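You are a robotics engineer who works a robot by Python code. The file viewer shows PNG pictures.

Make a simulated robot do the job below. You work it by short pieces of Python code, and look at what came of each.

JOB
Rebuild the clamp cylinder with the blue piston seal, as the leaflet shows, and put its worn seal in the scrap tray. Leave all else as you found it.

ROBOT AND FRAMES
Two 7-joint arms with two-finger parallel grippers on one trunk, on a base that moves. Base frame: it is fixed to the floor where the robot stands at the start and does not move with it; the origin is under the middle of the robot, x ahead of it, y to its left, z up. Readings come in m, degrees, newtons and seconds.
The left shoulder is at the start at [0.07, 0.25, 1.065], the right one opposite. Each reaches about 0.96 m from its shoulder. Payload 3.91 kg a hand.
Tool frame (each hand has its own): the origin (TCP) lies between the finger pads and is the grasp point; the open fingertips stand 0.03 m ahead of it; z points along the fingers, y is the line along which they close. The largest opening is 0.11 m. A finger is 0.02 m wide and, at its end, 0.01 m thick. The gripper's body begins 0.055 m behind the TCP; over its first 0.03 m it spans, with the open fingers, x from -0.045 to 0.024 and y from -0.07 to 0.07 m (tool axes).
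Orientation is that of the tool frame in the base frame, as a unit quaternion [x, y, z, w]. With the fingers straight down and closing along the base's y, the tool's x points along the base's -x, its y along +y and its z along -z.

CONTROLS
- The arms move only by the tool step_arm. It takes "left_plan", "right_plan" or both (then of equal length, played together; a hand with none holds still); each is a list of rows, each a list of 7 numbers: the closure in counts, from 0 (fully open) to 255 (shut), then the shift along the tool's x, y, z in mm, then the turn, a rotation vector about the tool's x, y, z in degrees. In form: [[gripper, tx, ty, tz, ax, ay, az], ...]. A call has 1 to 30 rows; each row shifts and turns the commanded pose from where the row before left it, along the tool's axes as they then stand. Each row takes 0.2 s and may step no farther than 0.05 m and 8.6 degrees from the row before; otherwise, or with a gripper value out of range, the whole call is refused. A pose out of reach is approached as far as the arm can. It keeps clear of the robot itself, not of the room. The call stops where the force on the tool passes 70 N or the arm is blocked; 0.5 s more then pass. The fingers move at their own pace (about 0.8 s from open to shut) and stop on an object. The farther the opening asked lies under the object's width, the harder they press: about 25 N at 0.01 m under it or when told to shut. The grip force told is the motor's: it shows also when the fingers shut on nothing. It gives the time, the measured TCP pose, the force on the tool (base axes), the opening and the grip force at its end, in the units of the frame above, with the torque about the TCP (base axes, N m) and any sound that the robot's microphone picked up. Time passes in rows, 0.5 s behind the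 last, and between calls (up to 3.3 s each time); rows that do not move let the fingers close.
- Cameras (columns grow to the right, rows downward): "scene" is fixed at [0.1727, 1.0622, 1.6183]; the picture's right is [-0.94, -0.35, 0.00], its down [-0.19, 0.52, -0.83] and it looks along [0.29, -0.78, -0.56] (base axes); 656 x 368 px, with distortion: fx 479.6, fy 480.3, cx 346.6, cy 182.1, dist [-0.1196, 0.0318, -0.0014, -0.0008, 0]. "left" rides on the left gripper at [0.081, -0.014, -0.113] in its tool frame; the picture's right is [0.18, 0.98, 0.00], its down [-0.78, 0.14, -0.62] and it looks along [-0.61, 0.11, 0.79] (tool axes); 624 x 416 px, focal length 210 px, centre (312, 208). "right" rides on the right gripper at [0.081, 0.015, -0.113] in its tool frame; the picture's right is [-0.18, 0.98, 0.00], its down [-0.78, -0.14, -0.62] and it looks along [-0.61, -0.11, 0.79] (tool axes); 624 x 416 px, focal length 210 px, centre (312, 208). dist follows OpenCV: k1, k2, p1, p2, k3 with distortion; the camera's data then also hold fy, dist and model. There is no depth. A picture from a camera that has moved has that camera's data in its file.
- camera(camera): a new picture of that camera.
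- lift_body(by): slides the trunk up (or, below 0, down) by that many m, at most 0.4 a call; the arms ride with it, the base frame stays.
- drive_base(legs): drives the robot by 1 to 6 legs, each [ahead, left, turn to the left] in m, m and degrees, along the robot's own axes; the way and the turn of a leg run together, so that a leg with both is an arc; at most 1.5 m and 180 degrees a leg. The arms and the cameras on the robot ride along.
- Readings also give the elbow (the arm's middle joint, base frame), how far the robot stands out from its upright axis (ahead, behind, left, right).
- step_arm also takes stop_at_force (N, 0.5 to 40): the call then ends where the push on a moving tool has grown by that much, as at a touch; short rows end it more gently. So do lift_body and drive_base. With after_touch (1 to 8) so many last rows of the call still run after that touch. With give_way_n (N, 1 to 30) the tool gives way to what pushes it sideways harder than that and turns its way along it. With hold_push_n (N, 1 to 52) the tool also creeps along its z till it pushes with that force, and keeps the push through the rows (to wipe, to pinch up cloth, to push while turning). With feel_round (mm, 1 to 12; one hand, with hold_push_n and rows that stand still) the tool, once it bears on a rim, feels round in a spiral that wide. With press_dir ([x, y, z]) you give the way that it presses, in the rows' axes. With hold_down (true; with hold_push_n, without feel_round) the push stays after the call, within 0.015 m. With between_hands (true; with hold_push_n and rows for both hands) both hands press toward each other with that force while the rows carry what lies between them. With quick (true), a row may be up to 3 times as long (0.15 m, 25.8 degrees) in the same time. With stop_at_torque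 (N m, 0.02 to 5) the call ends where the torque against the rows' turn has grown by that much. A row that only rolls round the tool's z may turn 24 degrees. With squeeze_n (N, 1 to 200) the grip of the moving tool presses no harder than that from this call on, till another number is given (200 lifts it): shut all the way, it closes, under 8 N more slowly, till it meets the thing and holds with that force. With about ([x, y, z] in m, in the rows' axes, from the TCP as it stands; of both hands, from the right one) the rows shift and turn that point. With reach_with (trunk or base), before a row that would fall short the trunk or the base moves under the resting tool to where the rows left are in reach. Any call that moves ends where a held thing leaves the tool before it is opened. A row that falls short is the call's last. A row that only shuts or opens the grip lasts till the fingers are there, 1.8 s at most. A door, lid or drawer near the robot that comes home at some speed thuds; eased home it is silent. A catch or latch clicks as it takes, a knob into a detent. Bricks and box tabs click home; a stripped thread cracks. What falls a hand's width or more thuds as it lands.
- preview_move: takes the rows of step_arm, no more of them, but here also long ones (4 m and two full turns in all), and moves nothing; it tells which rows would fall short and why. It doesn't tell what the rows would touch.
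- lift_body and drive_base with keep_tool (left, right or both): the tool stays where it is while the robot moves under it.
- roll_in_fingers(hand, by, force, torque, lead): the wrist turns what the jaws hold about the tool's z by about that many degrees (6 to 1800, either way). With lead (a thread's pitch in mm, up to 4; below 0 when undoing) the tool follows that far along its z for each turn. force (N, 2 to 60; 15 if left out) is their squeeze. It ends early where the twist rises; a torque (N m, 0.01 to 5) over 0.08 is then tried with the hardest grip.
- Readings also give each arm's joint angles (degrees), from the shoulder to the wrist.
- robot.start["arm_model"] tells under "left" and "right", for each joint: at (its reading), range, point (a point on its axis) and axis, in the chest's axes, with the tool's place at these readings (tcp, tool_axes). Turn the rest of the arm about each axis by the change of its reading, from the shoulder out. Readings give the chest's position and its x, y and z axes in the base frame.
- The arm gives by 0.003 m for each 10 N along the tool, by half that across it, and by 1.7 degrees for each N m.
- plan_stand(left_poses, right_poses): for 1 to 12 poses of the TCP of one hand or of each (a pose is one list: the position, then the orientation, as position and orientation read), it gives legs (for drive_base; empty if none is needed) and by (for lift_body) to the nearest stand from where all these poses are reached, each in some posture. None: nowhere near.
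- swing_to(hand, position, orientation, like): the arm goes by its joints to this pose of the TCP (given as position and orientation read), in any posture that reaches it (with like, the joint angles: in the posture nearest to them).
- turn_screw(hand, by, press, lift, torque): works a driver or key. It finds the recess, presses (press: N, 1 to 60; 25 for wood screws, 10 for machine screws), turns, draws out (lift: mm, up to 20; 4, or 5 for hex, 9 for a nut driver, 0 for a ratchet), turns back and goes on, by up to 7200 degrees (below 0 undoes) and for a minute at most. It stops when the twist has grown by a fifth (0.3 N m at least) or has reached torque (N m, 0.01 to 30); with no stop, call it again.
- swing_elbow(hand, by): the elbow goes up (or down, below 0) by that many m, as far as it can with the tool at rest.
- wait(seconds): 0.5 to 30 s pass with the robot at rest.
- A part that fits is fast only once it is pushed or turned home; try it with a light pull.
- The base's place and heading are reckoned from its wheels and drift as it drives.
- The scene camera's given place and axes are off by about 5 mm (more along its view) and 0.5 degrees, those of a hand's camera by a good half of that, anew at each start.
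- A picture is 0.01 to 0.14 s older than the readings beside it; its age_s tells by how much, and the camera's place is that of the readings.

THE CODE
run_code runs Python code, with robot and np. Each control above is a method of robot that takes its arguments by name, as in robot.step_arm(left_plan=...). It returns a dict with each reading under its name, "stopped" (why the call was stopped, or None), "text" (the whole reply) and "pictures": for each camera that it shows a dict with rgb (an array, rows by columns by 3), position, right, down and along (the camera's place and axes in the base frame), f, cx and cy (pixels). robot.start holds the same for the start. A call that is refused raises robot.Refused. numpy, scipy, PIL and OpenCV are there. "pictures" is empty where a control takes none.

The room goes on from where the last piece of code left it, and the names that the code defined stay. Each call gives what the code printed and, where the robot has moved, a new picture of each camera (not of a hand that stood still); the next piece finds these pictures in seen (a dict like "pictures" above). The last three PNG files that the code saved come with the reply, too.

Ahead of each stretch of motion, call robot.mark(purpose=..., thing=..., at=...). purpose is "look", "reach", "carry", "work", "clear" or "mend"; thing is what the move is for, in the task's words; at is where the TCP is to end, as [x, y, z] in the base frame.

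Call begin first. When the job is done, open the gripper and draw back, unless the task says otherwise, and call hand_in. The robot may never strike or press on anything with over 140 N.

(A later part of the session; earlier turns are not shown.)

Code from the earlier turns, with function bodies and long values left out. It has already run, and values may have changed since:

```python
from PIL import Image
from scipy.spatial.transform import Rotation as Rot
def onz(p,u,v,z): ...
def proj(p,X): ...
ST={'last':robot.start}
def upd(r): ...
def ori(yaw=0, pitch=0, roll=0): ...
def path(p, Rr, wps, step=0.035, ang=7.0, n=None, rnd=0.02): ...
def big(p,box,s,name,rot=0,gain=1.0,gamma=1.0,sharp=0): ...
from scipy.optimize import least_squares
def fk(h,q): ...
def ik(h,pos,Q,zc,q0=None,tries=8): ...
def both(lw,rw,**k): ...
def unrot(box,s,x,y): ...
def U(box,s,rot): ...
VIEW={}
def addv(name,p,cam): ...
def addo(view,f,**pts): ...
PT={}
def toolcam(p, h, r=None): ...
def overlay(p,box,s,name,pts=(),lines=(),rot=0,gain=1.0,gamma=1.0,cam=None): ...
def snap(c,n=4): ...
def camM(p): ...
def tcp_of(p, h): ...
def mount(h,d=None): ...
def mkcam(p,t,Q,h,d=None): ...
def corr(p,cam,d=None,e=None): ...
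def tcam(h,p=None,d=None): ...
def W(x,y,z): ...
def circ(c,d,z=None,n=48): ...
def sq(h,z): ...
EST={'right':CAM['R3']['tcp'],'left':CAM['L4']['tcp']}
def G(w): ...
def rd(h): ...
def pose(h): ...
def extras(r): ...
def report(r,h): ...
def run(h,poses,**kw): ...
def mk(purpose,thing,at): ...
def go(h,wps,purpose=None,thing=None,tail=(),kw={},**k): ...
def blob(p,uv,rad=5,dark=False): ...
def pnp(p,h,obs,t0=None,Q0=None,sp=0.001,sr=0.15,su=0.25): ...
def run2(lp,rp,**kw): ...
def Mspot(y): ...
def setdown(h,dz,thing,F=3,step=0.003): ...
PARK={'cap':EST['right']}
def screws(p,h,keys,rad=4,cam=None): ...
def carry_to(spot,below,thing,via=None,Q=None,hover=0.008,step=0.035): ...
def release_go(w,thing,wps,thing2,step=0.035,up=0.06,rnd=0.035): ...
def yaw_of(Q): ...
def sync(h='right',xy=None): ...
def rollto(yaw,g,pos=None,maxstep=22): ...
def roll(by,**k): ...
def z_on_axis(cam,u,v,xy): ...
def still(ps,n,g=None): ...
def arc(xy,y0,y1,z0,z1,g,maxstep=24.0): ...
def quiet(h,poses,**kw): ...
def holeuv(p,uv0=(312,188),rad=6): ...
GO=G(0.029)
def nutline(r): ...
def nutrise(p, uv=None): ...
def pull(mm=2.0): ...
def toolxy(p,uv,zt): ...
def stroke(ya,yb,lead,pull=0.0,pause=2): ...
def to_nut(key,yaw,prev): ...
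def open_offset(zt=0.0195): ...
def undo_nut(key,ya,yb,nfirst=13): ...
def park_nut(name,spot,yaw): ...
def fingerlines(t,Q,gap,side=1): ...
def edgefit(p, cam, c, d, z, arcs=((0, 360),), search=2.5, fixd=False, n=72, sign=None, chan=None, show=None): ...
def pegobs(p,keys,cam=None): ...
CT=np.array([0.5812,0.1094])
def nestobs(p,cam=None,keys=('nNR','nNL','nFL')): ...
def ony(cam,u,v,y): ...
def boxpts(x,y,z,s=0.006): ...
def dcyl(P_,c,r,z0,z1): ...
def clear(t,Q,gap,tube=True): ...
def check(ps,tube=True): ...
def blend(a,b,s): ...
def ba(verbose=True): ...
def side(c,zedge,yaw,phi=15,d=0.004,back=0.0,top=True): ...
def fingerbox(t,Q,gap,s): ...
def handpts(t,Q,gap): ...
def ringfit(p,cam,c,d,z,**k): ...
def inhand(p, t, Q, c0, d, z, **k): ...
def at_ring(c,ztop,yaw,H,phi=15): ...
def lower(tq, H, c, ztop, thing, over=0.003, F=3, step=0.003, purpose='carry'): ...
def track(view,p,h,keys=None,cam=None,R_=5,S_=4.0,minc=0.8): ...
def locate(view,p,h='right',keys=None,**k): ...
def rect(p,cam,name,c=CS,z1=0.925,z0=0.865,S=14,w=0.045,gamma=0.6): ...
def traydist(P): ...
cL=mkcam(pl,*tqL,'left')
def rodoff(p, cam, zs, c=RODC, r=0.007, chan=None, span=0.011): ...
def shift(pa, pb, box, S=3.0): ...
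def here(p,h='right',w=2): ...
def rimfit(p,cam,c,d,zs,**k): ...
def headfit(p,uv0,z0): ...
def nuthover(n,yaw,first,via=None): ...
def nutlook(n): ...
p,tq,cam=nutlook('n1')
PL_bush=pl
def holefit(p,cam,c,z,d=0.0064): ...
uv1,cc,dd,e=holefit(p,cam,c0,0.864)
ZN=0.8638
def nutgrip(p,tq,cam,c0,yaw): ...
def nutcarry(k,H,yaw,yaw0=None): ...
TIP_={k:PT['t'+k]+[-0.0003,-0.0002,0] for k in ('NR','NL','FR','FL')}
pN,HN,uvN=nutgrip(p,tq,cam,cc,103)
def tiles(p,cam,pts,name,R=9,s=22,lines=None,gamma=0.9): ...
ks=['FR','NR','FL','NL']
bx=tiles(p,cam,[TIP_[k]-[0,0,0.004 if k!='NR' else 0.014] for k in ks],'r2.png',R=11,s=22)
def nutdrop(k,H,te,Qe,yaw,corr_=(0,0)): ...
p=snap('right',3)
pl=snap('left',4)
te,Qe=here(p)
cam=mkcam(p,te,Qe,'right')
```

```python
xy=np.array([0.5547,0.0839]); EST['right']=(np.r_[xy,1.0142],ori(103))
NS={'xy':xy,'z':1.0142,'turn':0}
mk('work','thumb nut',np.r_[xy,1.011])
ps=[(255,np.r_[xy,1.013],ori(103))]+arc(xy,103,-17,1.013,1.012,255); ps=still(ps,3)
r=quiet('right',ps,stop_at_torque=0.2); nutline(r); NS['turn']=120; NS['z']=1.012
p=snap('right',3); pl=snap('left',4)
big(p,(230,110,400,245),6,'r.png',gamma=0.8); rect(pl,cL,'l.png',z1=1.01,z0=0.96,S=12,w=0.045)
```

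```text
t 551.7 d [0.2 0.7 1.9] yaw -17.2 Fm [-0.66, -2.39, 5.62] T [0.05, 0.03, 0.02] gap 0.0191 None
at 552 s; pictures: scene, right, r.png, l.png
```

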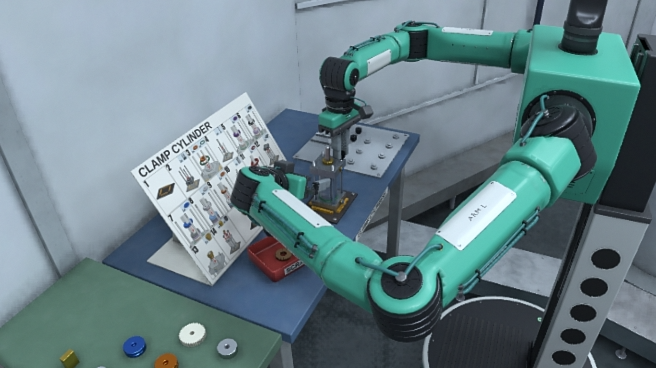

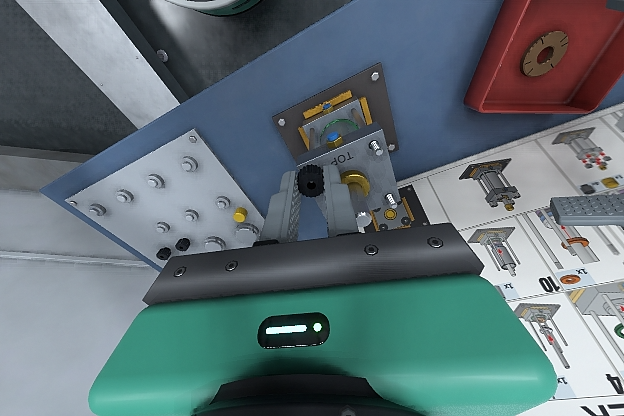

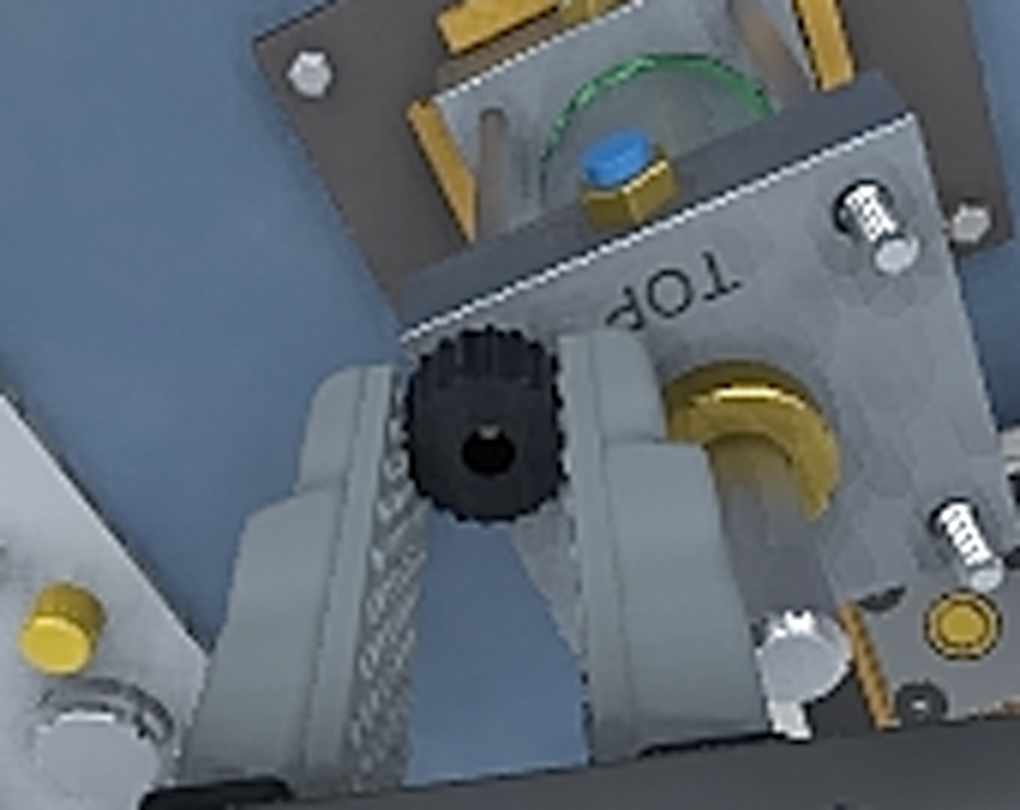

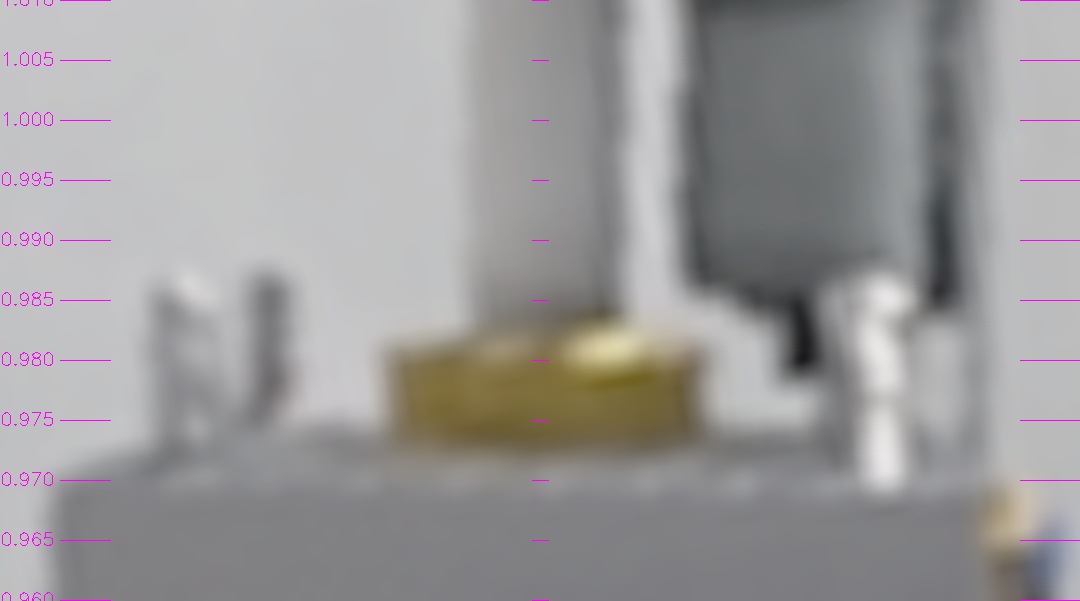

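```python
ZMIN=1.0112
def screw(n,hi,lo,tq_=0.15):
    xy=NS['xy']; t,Q=EST['right']; y0=lo+((yaw_of(Q)-lo+90)%360-90); ps=[]; z=NS['z']; tt=t.copy()
    for i in range(n):
        z=max(ZMIN,z-0.0003)
        ps+=[(GO,tt,ori(y0))]+arc(xy,y0,hi,z,z,GO); ps=still(ps,1)
        ps+=[(255,np.r_[xy,z],ori(hi))]+arc(xy,hi,lo,z,z-0.0006,255); ps=still(ps,1 if i<n-1 else 2); y0=lo; tt=ps[-1][1]
    r=quiet('right',ps,stop_at_torque=tq_); NS['z']=z
    if r['stopped']:
        EST['right']=(np.r_[xy,z-0.0003],ori(yaw_of(rd('right')[1])))
    else: NS['turn']+=n*(hi-lo)
    nutline(r); return r
def nutview(name='l.png'):
    pl=snap('left',4); rect(pl,cL,name,z1=1.0,z0=0.94,S=12,w=0.045); return pl
NS['xy']=np.array([0.5546,0.0836]); NS['z']=1.0128
r=screw(2,103,-17)
if not r['stopped']: r=screw(2,103,-17)
print(NS); pl=nutview()
```

```text
t 560.1 d [-0.3  2.1  0.7] yaw -17.2 Fm [-1.54, -0.18, 1.24] T [0.05, 0.02, 0.0] gap 0.0197 None
t 567.5 d [-0.3  0.9  0.4] yaw -17.2 Fm [-1.25, 0.33, -0.31] T [0.05, 0.04, 0.02] gap 0.0197 None
{'xy': array([0.5546, 0.0836]), 'z': 1.0116, 'turn': 600}
at 568 s; pictures: scene, l.png
```

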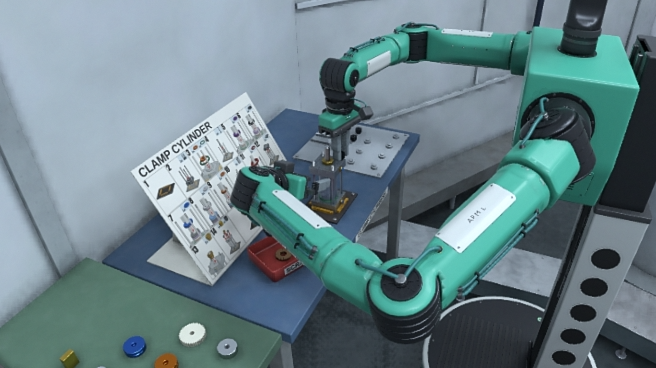

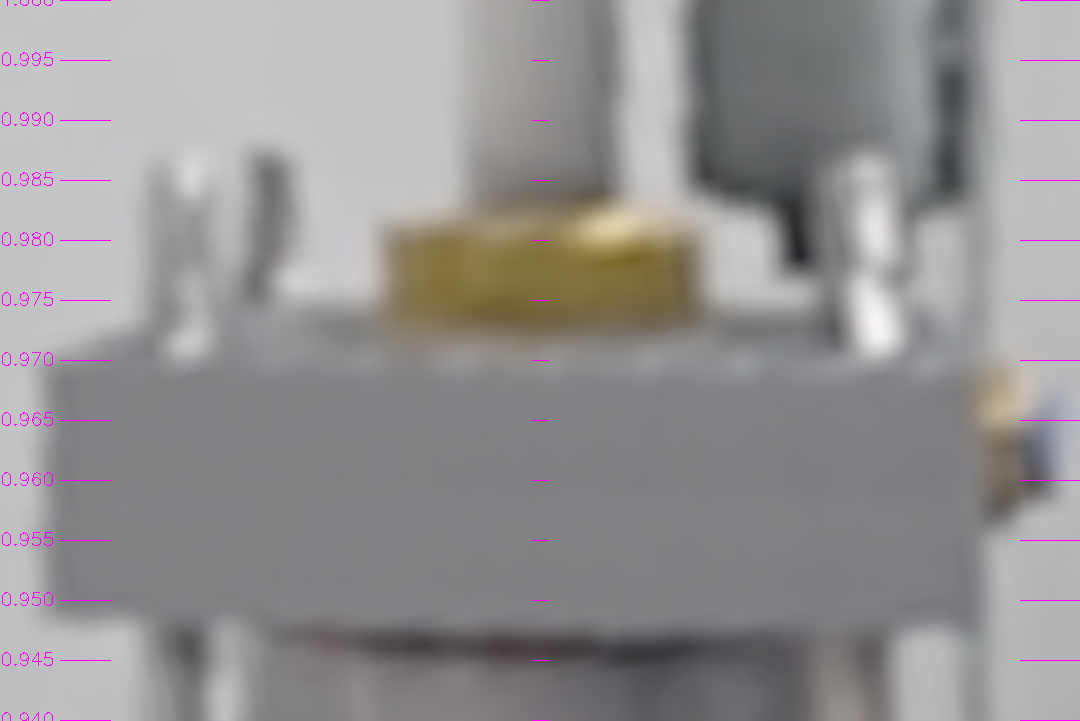

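```python
NS['xy']=np.array([0.5543,0.0836])
for i in range(3):
    r=screw(2,103,-17)
    if r['stopped']: break
print(NS); pl=nutview()
```

```text
t 574.9 d [-0.4  1.   0.8] yaw -17.1 Fm [-1.5, -0.05, 0.7] T [0.04, -0.01, 0.02] gap 0.0191 None
t 582.2 d [-0.2  0.8  1.2] yaw -17.1 Fm [1.93, -1.3, 0.55] T [0.05, -0.03, 0.05] gap 0.0201 None
t 589.8 d [-1.2  0.8  1.1] yaw -17.0 Fm [-0.18, -1.96, 0.42] T [0.0, 0.04, -0.03] gap 0.02 None
{'xy': array([0.5543, 0.0836]), 'z': 1.0112, 'turn': 1320}
at 590 s; pictures: scene, l.png
```

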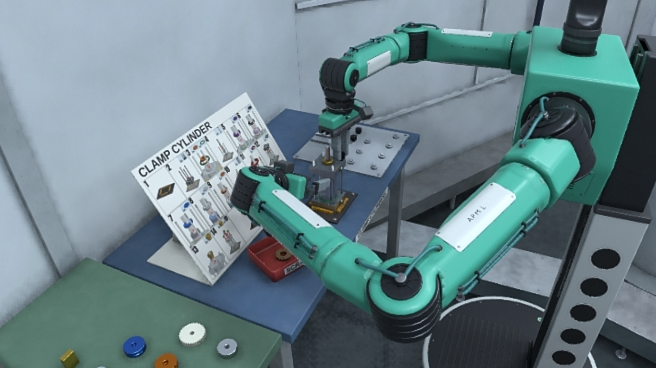

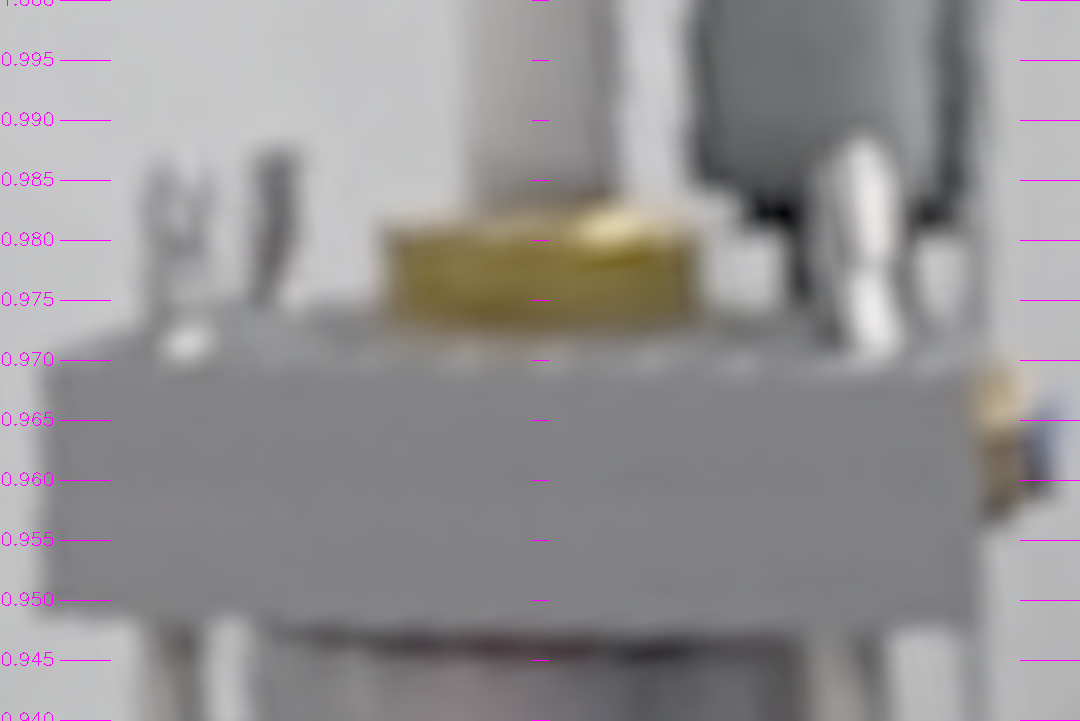

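```python
for i in range(3):
    r=screw(1,103,-17,0.12)
    if r['stopped'] or r['right_ft_torque'][2]>0.1: break
print(NS); pl=nutview(); p=snap('right',3); big(p,(230,110,400,245),6,'r.png',gamma=0.8)
```

```text
t 593.5 d [-1.2  1.   1. ] yaw -17.4 Fm [-1.26, -1.29, 0.05] T [-0.02, 0.01, -0.04] gap 0.0198 None
t 597.2 d [-0.7  2.   1.2] yaw 33.5 Fm None T [-0.04, 0.07, -0.05] gap 0.0193 stopped in row 12 (right hand): the torque grew by the amount asked; the commanded pose is now the measured one
  >> ['stopped in row 12 (right hand): the torque grew by the amount asked; the commanded pose is now the measured one']
{'xy': array([0.5543, 0.0836]), 'z': 1.0112, 'turn': 1440}
at 597 s; pictures: scene, right, l.png, r.png
```

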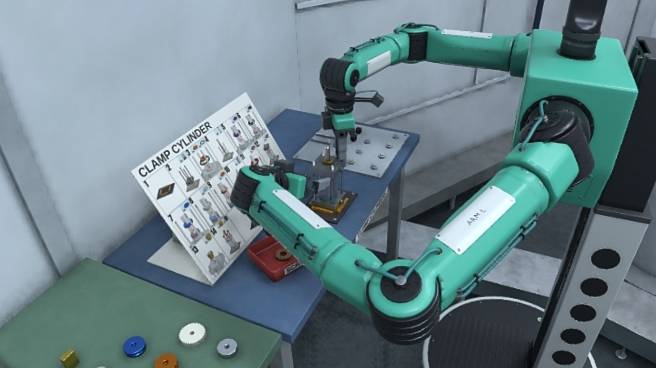

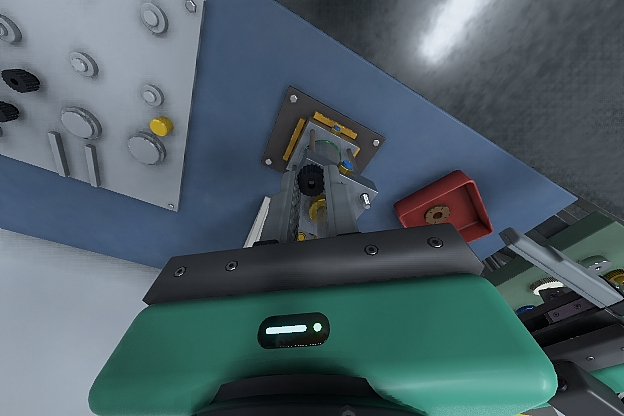

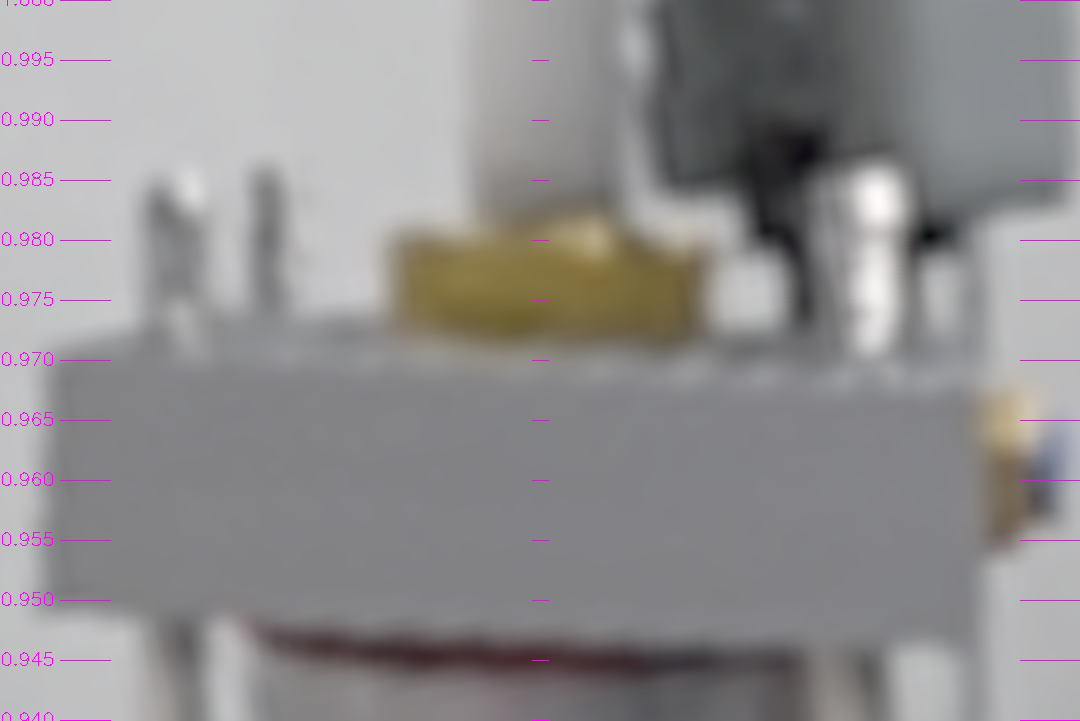

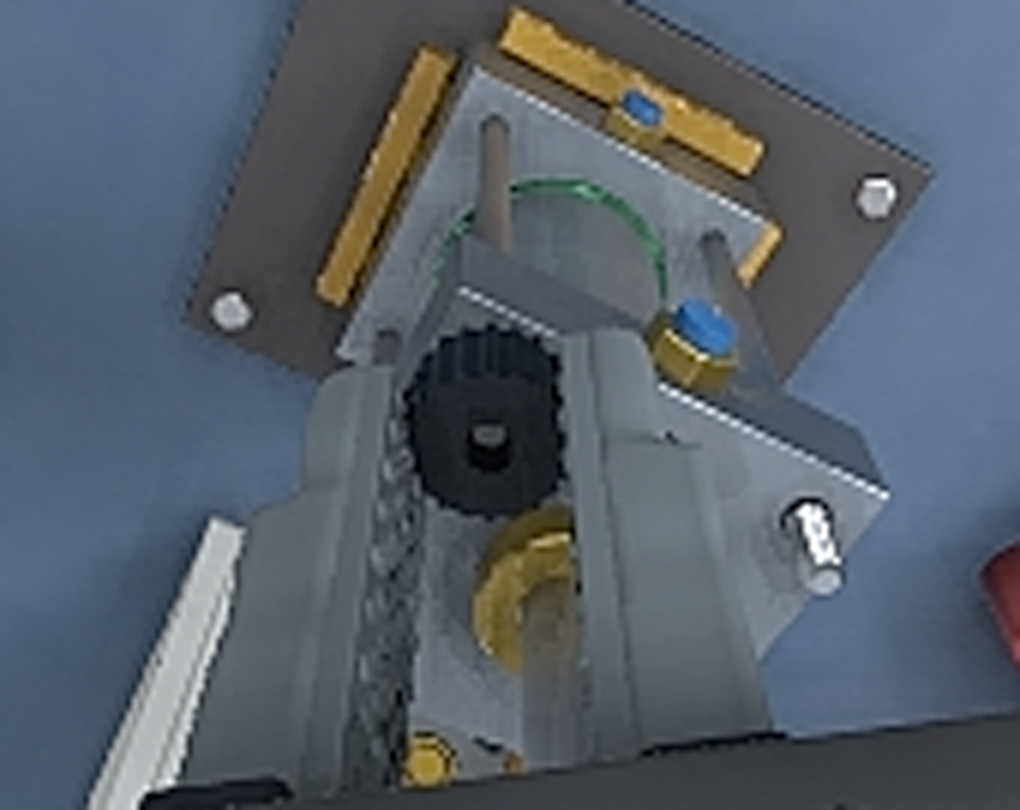

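```python
def leftcam(pl):
    tq=locate('LS',pl,'left'); return mkcam(pl,*tq,'left')
pl=snap('left',5); c1=leftcam(pl); c0_=leftcam(PL_bush)
rect(pl,c1,'l.png',z1=1.025,z0=0.855,S=6,w=0.05); rect(PL_bush,c0_,'l0.png',z1=1.025,z0=0.855,S=6,w=0.05)
Image.fromarray(np.hstack([np.array(Image.open('l0.png')),np.array(Image.open('l.png'))])).save('l1.png')
big(VIEW['L4'][0],(230,20,400,210),5,'l2.png',rot=180,gamma=0.7)
print(ST['last']['chest position'],PL_bush['read']['chest position'])
import os; os.remove('l0.png'); os.remove('l.png')
```

```text
tracked ['tFL', 'jNL', 'kNL', 'nNR', 'cNL', 'bNL', 'nFL']
pnp d(mm) [1.03 0.68 0.71] drot [-0.07  0.04 -0.04] sd [0.45 0.59 0.39] res [ 0.5 -0.3 -0.9 -0.2 -0.4 -0.1 -0.1  0.3  0.9  0.2 -0.6 -0.2  0.9  0.4]
  true-est mm [0.6 1.8 0.7] rot [-0.17 -0.06 -0.01]
tracked ['jNL', 'kNL', 'nNR', 'cNL', 'bNL', 'nFL']
pnp d(mm) [0.07 2.2  0.24] drot [ 0.03 -0.19 -0.06] sd [0.49 0.93 0.58] res [-0.6 -0.2 -0.1 -0.2 -0.   0.3  0.8  0.1 -0.5 -0.1  0.6  0.3]
  true-est mm [0.1 3.5 0. ] rot [-0.13 -0.28 -0.01]
[0.0051, 0.0005, 1.1898] [0.0049, 0.0005, 1.2001]
at 597 s; pictures: l1.png, l2.png
```

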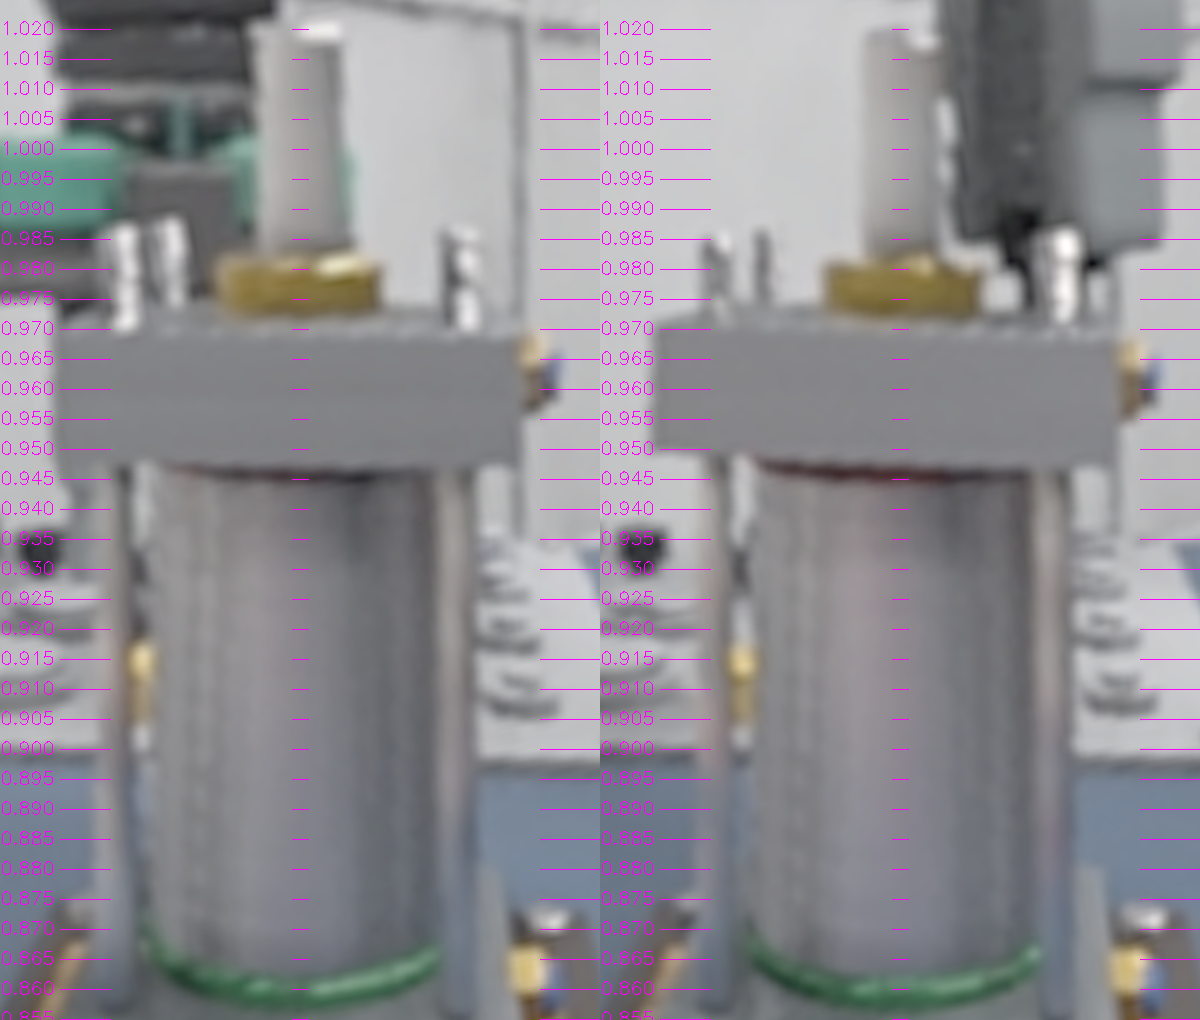

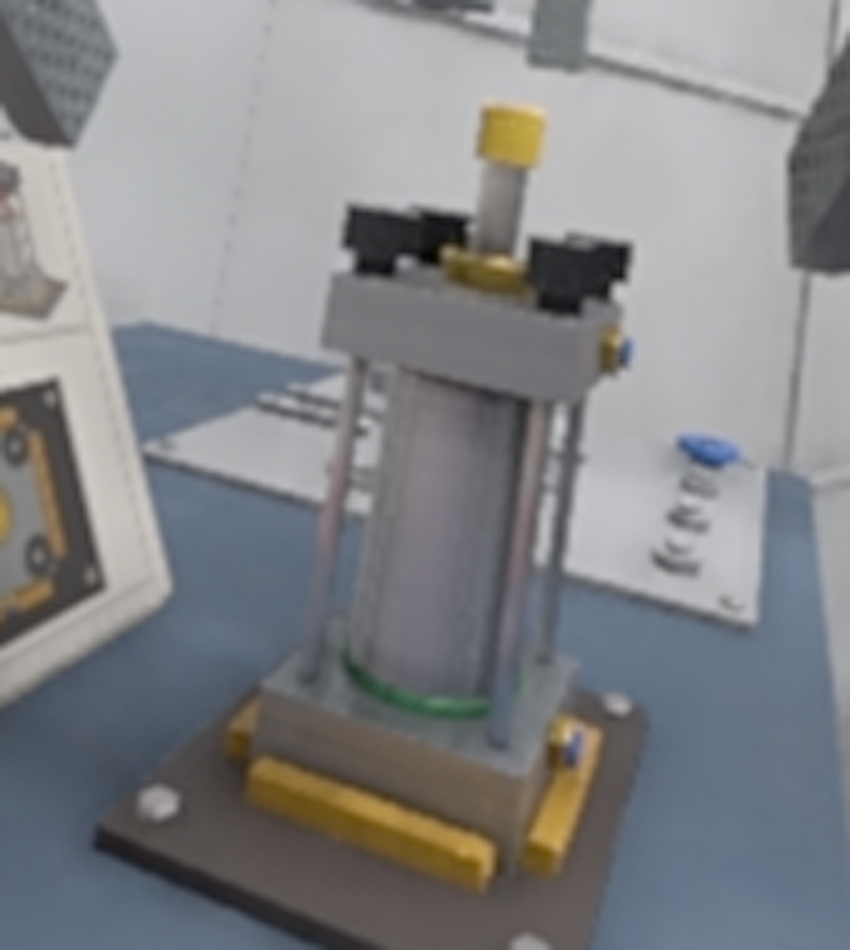

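```python
t,Q=EST['right']; print(t,yaw_of(Q)); NUTLOG={'NR':1440+70}
mk('clear','thumb nut',t+[0,0,0.06]); run('right',[(GO,t,Q)])
r=nuthover('n2',103,False)
p,tq,cam=nutlook('n2'); print(tq[0])
c0=onz(cam,*blob(p,proj(cam,np.r_[PARK['n2'][0][:2],ZN])[0],5,dark=True),ZN); print(c0)
overlay(p,(260,120,370,230),8,'r.png',cam=cam,gamma=0.6,lines=[circ(c0,0.02,ZN),circ(c0,0.0064,ZN)])
pl=snap('left',5); rect(pl,leftcam(pl),'l.png',z1=1.0,z0=0.94,S=12,w=0.045)
```

```text
[0.5543 0.0836 1.0109] 33.46470256594402
right t=598.5 read [0.5531 0.0855 1.0124] d_est(mm) [-1.2  1.9  1.5] drot [-0.29  0.15  0.25] F [0.5, 0.2, 0.1] T [0.0, -0.02, -0.01] gap 0.0293 grip 0.1 stopped None
{'f_rod': (39, 0), 'f_table': (37, 11)}
14
right t=602.3 read [ 0.635  -0.2304  0.907 ] d_est(mm) [1.  1.6 3. ] drot [-0.16 -0.02  0.32] F [-0.5, -0.3, 0.3] T [-0.04, 0.0, 0.02] gap 0.0344 grip 0.0 stopped None
doubt A3 0.009870232605815578 0.0970601398660994
doubt C2 0.029101750339301583 0.5676725520109707
['A4', 'B3']
pnp d(mm) [-0.92  0.58  0.38] drot [ 0.11 -0.09  0.44] sd [0.35 0.44 0.53] res [-0.2 -0.3  0.3  0.5]
[ 0.6343 -0.2311  0.9063]
[ 0.6329 -0.2294  0.8638]
tracked ['jNL', 'kNL', 'nNR', 'cNL', 'bNL', 'nFL']
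pnp d(mm) [0.33 1.73 1.4 ] drot [-0.04 -0.19 -0.06] sd [0.5  1.   0.66] res [-0.9 -0.4 -0.1 -0.1  0.1  0.4  0.6  0.1 -0.6 -0.2  0.9  0.3]
  true-est mm [-0.1  2.9  1.3] rot [-0.14 -0.25  0.01]
at 602 s; pictures: scene, right, r.png, l.png
```

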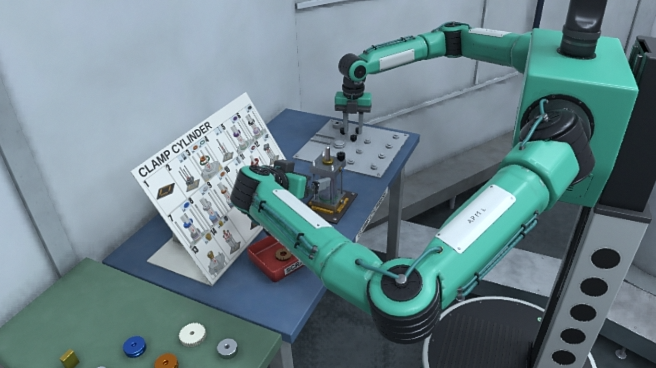

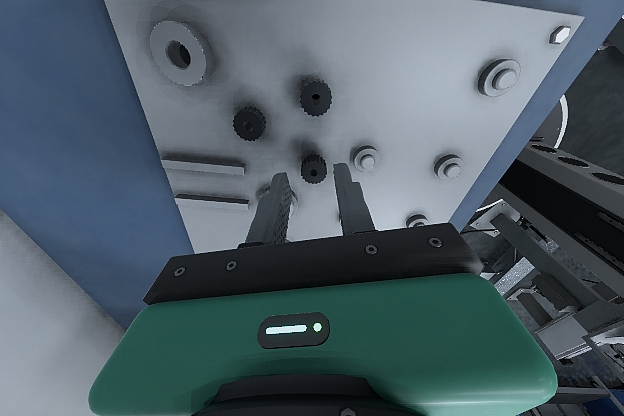

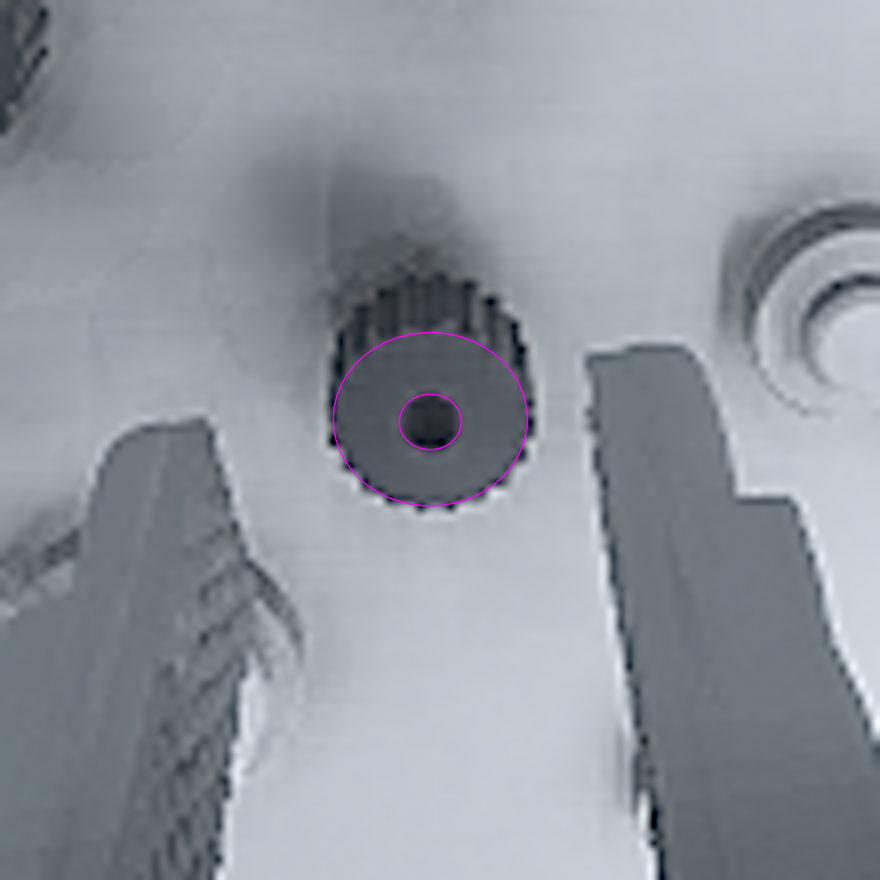

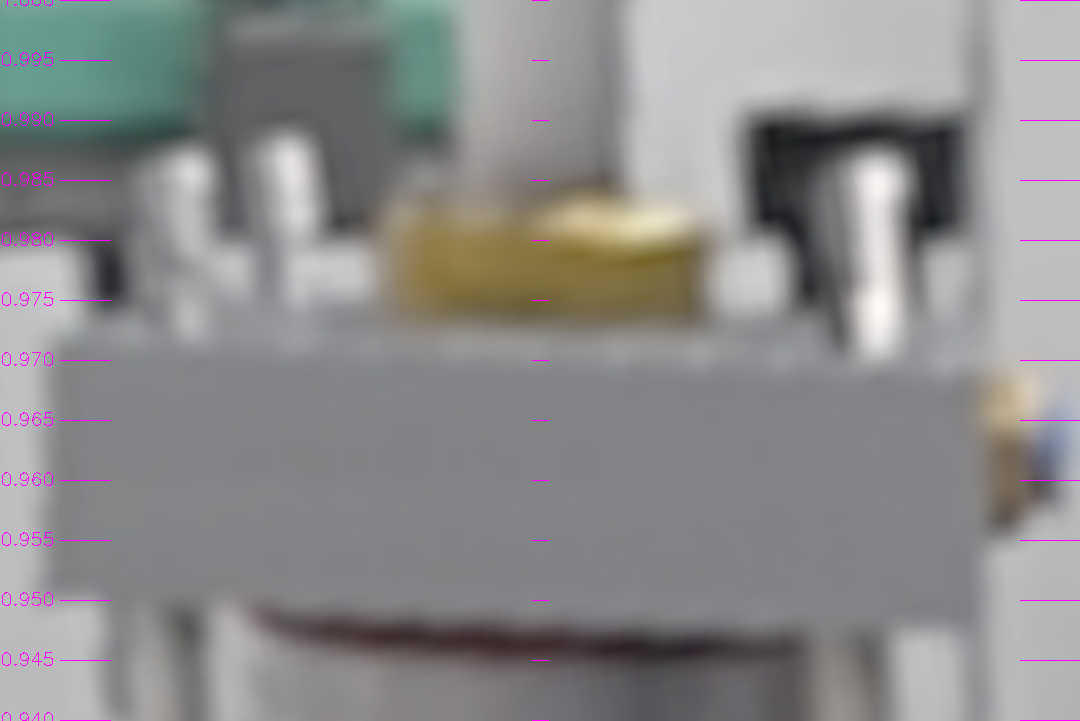

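```python
pN,HN,uvN=nutgrip(p,tq,cam,c0,103)
r=nutcarry('FL',HN,103)
p=snap('right',4); pl=snap('left',4); te,Qe=here(p); cam=mkcam(p,te,Qe,'right'); print(te)
overlay(p,(250,80,420,215),6,'r.png',cam=cam,gamma=0.8,pts=list(TIP_.values())+[PT['rod']])
rect(pl,leftcam(pl),'l.png',z1=1.02,z0=0.965,S=12,w=0.045)
ks=['FR','NR','FL','NL']
bx=tiles(p,cam,[TIP_[k]-[0,0,0.004 if k!='FL' else 0.014] for k in ks],'r2.png',R=11,s=22,lines=[[circ(TIP_[k],0.005),circ(TIP_[k],0.005,0.9725)] if k!='NR' else [circ(TIP_[k],0.0064,0.990)] for k in ks])
```

```text
nut [ 0.6329 -0.2293] 0.0063 0.09
right t=604.1 read [ 0.6348 -0.2291  0.8841] d_est(mm) [2.3 0.3 0.1] drot [-0.18  0.14  0.32] F [-1.0, 0.1, 0.3] T [0.0, 0.03, 0.01] gap 0.0193 grip 25.1 stopped None
doubt B3 0.00975357873145006 0.07561644982124213
pnp d(mm) [ 0.65 -0.04  0.51] drot [0.13 0.01 0.14] sd [0.42 0.34 0.53] res [ 0.2  0.3 -0.2 -0.2]
in hand [-0.62 -0.58 20.79] [310.9429 185.067 ] 0.0064 0.07
clear of rod 0.0044 16
right t=608.3 read [0.6057 0.1341 1.0279] d_est(mm) [-2.8  1.3 -2.4] drot [-0.34  0.12  0.32] F [-0.3, 0.6, -0.3] T [-0.02, -0.01, 0.02] gap 0.0193 grip 24.7 stopped None
[0.6071 0.1327 1.0293]
tracked ['jNL', 'kNL', 'nNR', 'cNL', 'bNL', 'nFL']
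pnp d(mm) [-0.    2.31  0.88] drot [-0.04 -0.15 -0.03] sd [0.49 1.05 0.66] res [-0.7 -0.3 -0.2 -0.2  0.1  0.3  0.8  0.2 -0.5 -0.2  0.8  0.3]
  true-est mm [0.  3.5 1.2] rot [-0.15 -0.21  0.03]
at 608 s; pictures: scene, right, r.png, l.png, r2.png
```

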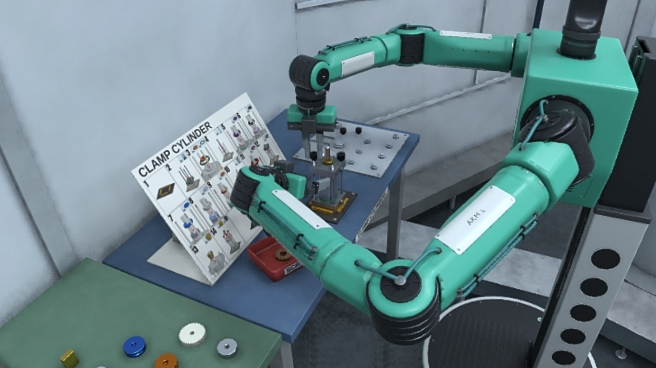

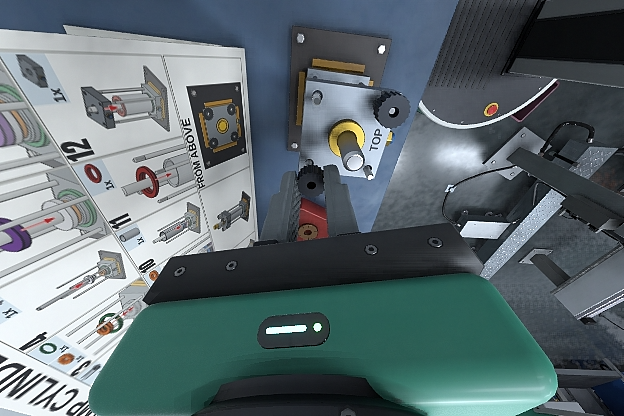

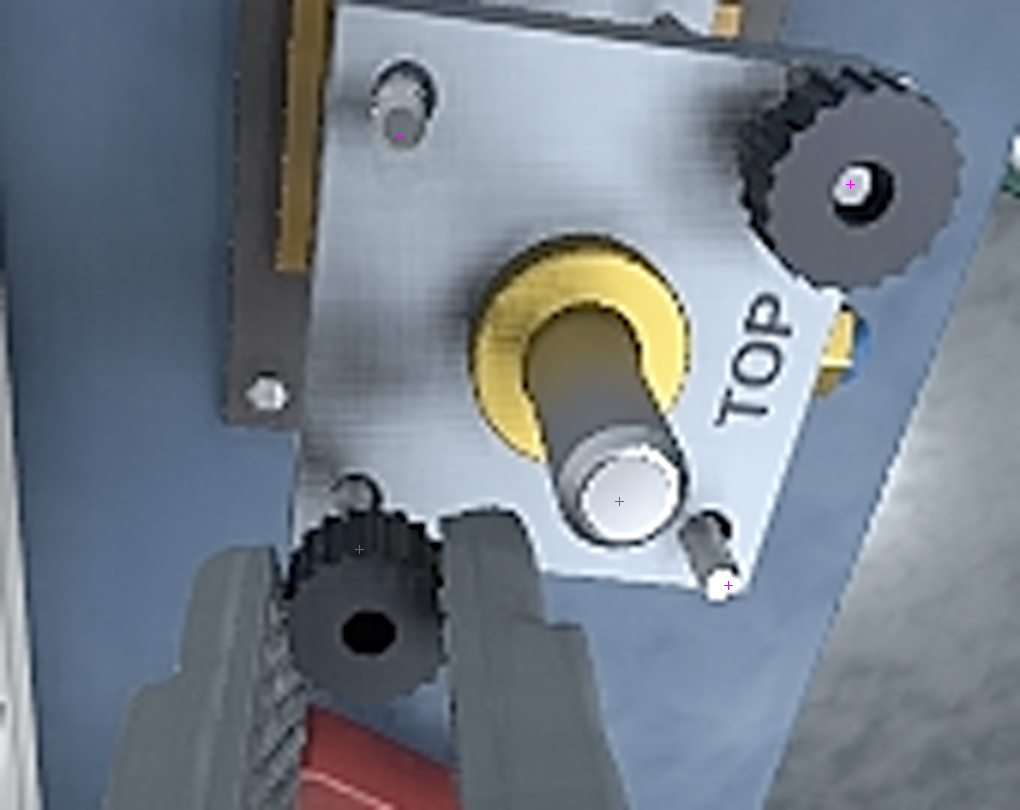

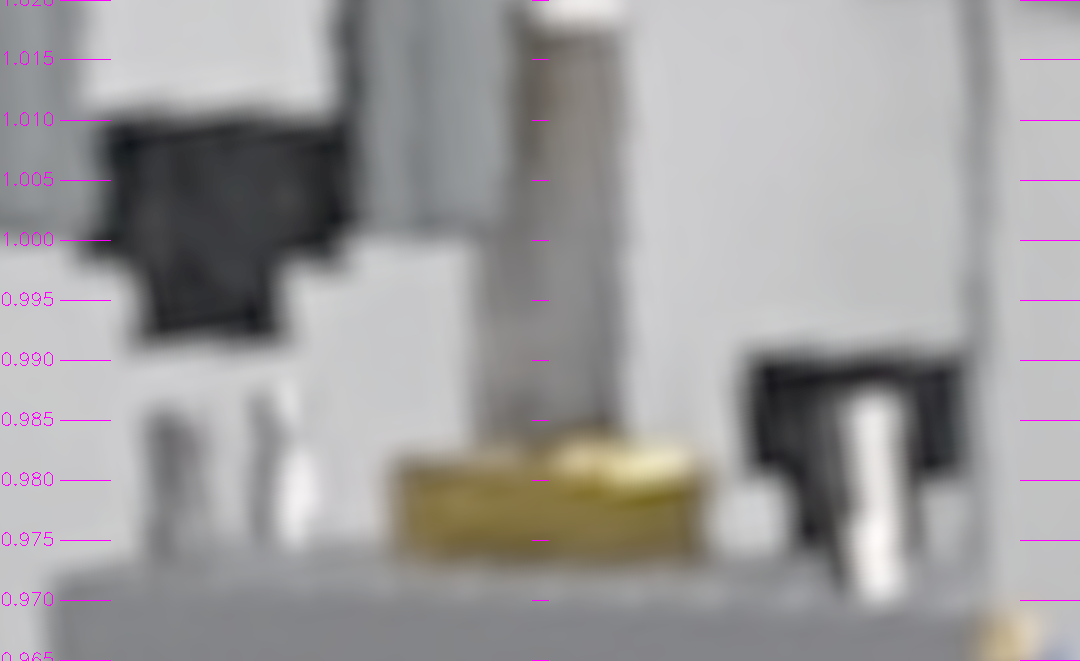

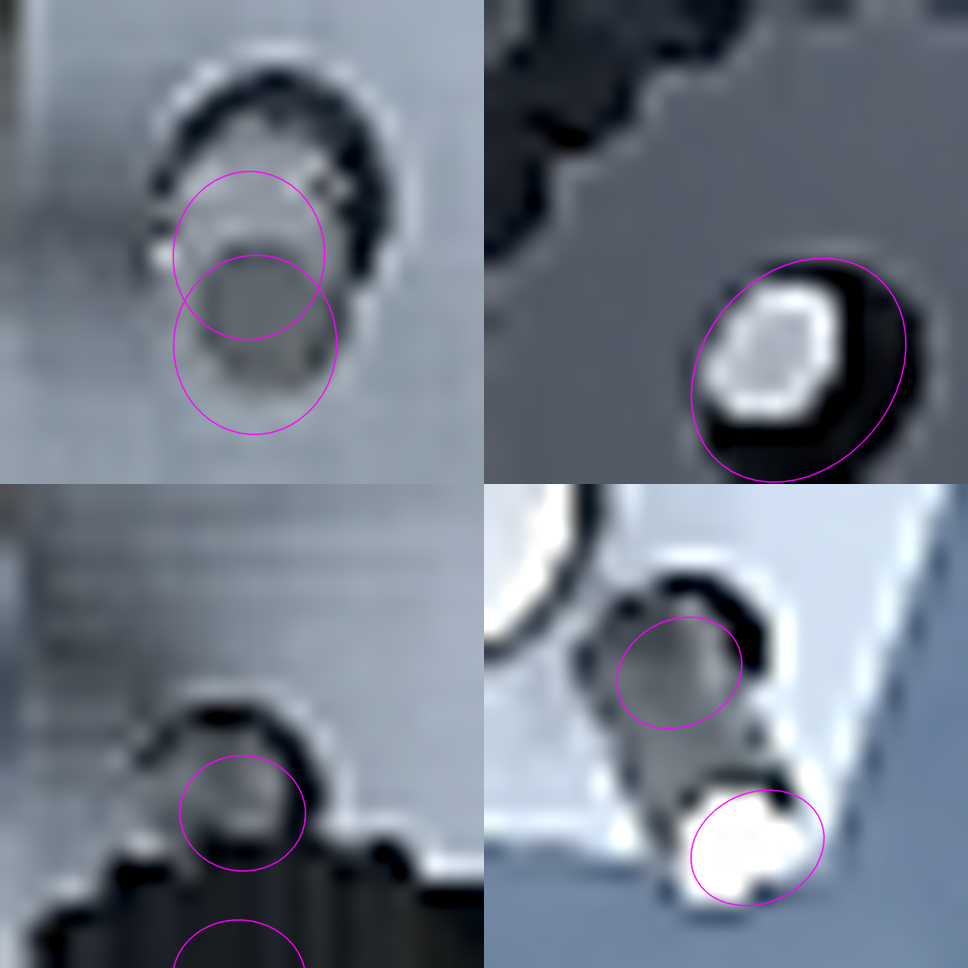

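```python
SGN={'NR':(-1,-1),'NL':(-1,1),'FR':(1,-1),'FL':(1,1)}
def tpx(bx,i,x,y,s=22,R=11):
    x-=(i%2)*2*R*s; y-=(i//2)*2*R*s; return U(bx[i],s,0)(x,y)
def patfit(cam,obs,yaw0=-2.9):
    def P(x,k,z): return np.r_[x[:2]+Rot.from_euler('z',x[2],degrees=True).apply(np.r_[np.array(SGN[k])*0.026,0])[:2],z+x[3]]
    f=lambda x:np.r_[np.concatenate([(proj(cam,P(x,k,z))[0]-uv)/s for k,z,uv,s in obs]),x[3]/0.001,(x[2]-yaw0)/1.5]
    o=least_squares(f,np.r_[0.582,0.109,yaw0,0],x_scale=[1e-3,1e-3,1,1e-3]); x=o.x
    print('pattern',x[:2],'yaw',round(x[2],2),'dz',round(x[3]*1000,2),'res/sd',o.fun.round(1))
    return {k:P(x,k,0.9865) for k in SGN},x
uvh=holefit(p,cam,TIP_['NR'],0.990)[0]
pat,x_=patfit(cam,[('FR',0.9865,tpx(bx,0,266,320),0.2),('NL',0.9865,tpx(bx,3,742,845),0.3),('NR',0.990,uvh,0.25),('FL',0.9735,tpx(bx,2,218,798),0.4)])
print(pat, 'nut',te+Qe.apply(HN+[0,0,0.0175]))
overlay(p,(290,130,390,200),11,'r.png',cam=cam,gamma=0.8,lines=[circ(pat[k],0.005) for k in pat]+[circ(pat[k],0.005,0.9735+x_[3]) for k in pat])
```

```text
pattern [0.5821 0.1086] yaw -3.7 dz 0.25 res/sd [ 0.2 -0.5 -0.2 -0.2 -0.5  0.   0.6  1.4  0.2 -0.5]
{'NR': array([0.5545, 0.0843, 0.9867]), 'NL': array([0.5578, 0.1362, 0.9867]), 'FR': array([0.6064, 0.0809, 0.9867]), 'FL': array([0.6097, 0.1328, 0.9867])} nut [0.6075 0.1333 0.991 ]
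at 608 s; pictures: r.png
```

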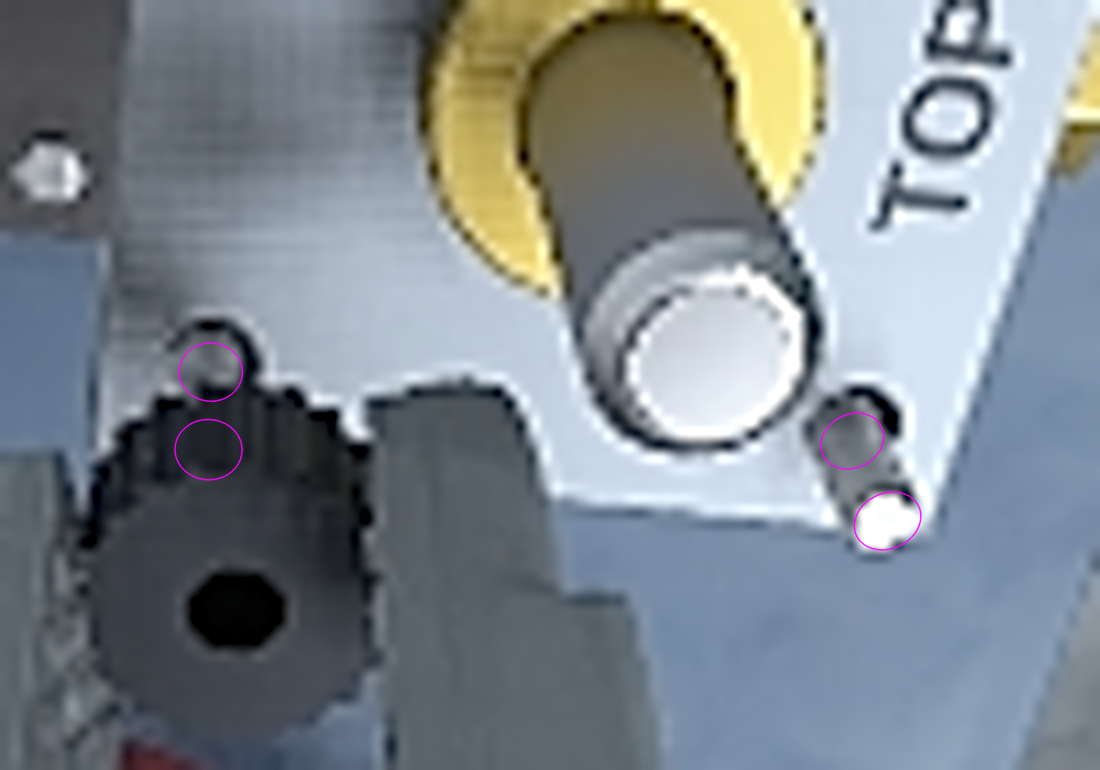

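```python
TIP_.update(pat)
r=nutdrop('FL',HN,te,Qe,103,(0.0001,0.0))
p=snap('right',3); pl=snap('left',4); te,Qe=here(p); cam=mkcam(p,te,Qe,'right'); print(te)
rect(pl,leftcam(pl),'l.png',z1=1.01,z0=0.96,S=12,w=0.045)
```

```text
nut bottom [0.6075 0.1333 0.9925] shift [ 2.28 -0.49  0.  ]
right t=609.7 read [0.6078 0.1347 1.024 ] d_est(mm) [-1.6  2.4 14.9] drot [-0.25  0.05  0.32] F [0.2, -1.0, 0.7] T [0.03, -0.03, -0.03] gap 0.0193 grip 24.8 stopped stopped in row 4 (right hand): the force on the tool changed by as much as was asked; the commanded pose now lies on the row's line, as far along as the tool got
  >> ["stopped in row 4 (right hand): the force on the tool changed by as much as was asked; the commanded pose now lies on the row's line, as far along as the tool got"]
seat TCP 1.0086 got 1.024
[0.6089 0.1326 1.0239]
tracked ['jNL', 'kNL', 'nNR', 'cNL', 'bNL', 'nFL']
pnp d(mm) [-0.05  2.24  0.89] drot [-0.03 -0.18 -0.04] sd [0.5  1.05 0.66] res [-0.6 -0.2 -0.2 -0.3  0.   0.3  0.8  0.2 -0.5 -0.2  0.8  0.3]
  true-est mm [-0.   3.4  1.2] rot [-0.15 -0.24  0.02]
at 610 s; pictures: scene, right, l.png
```

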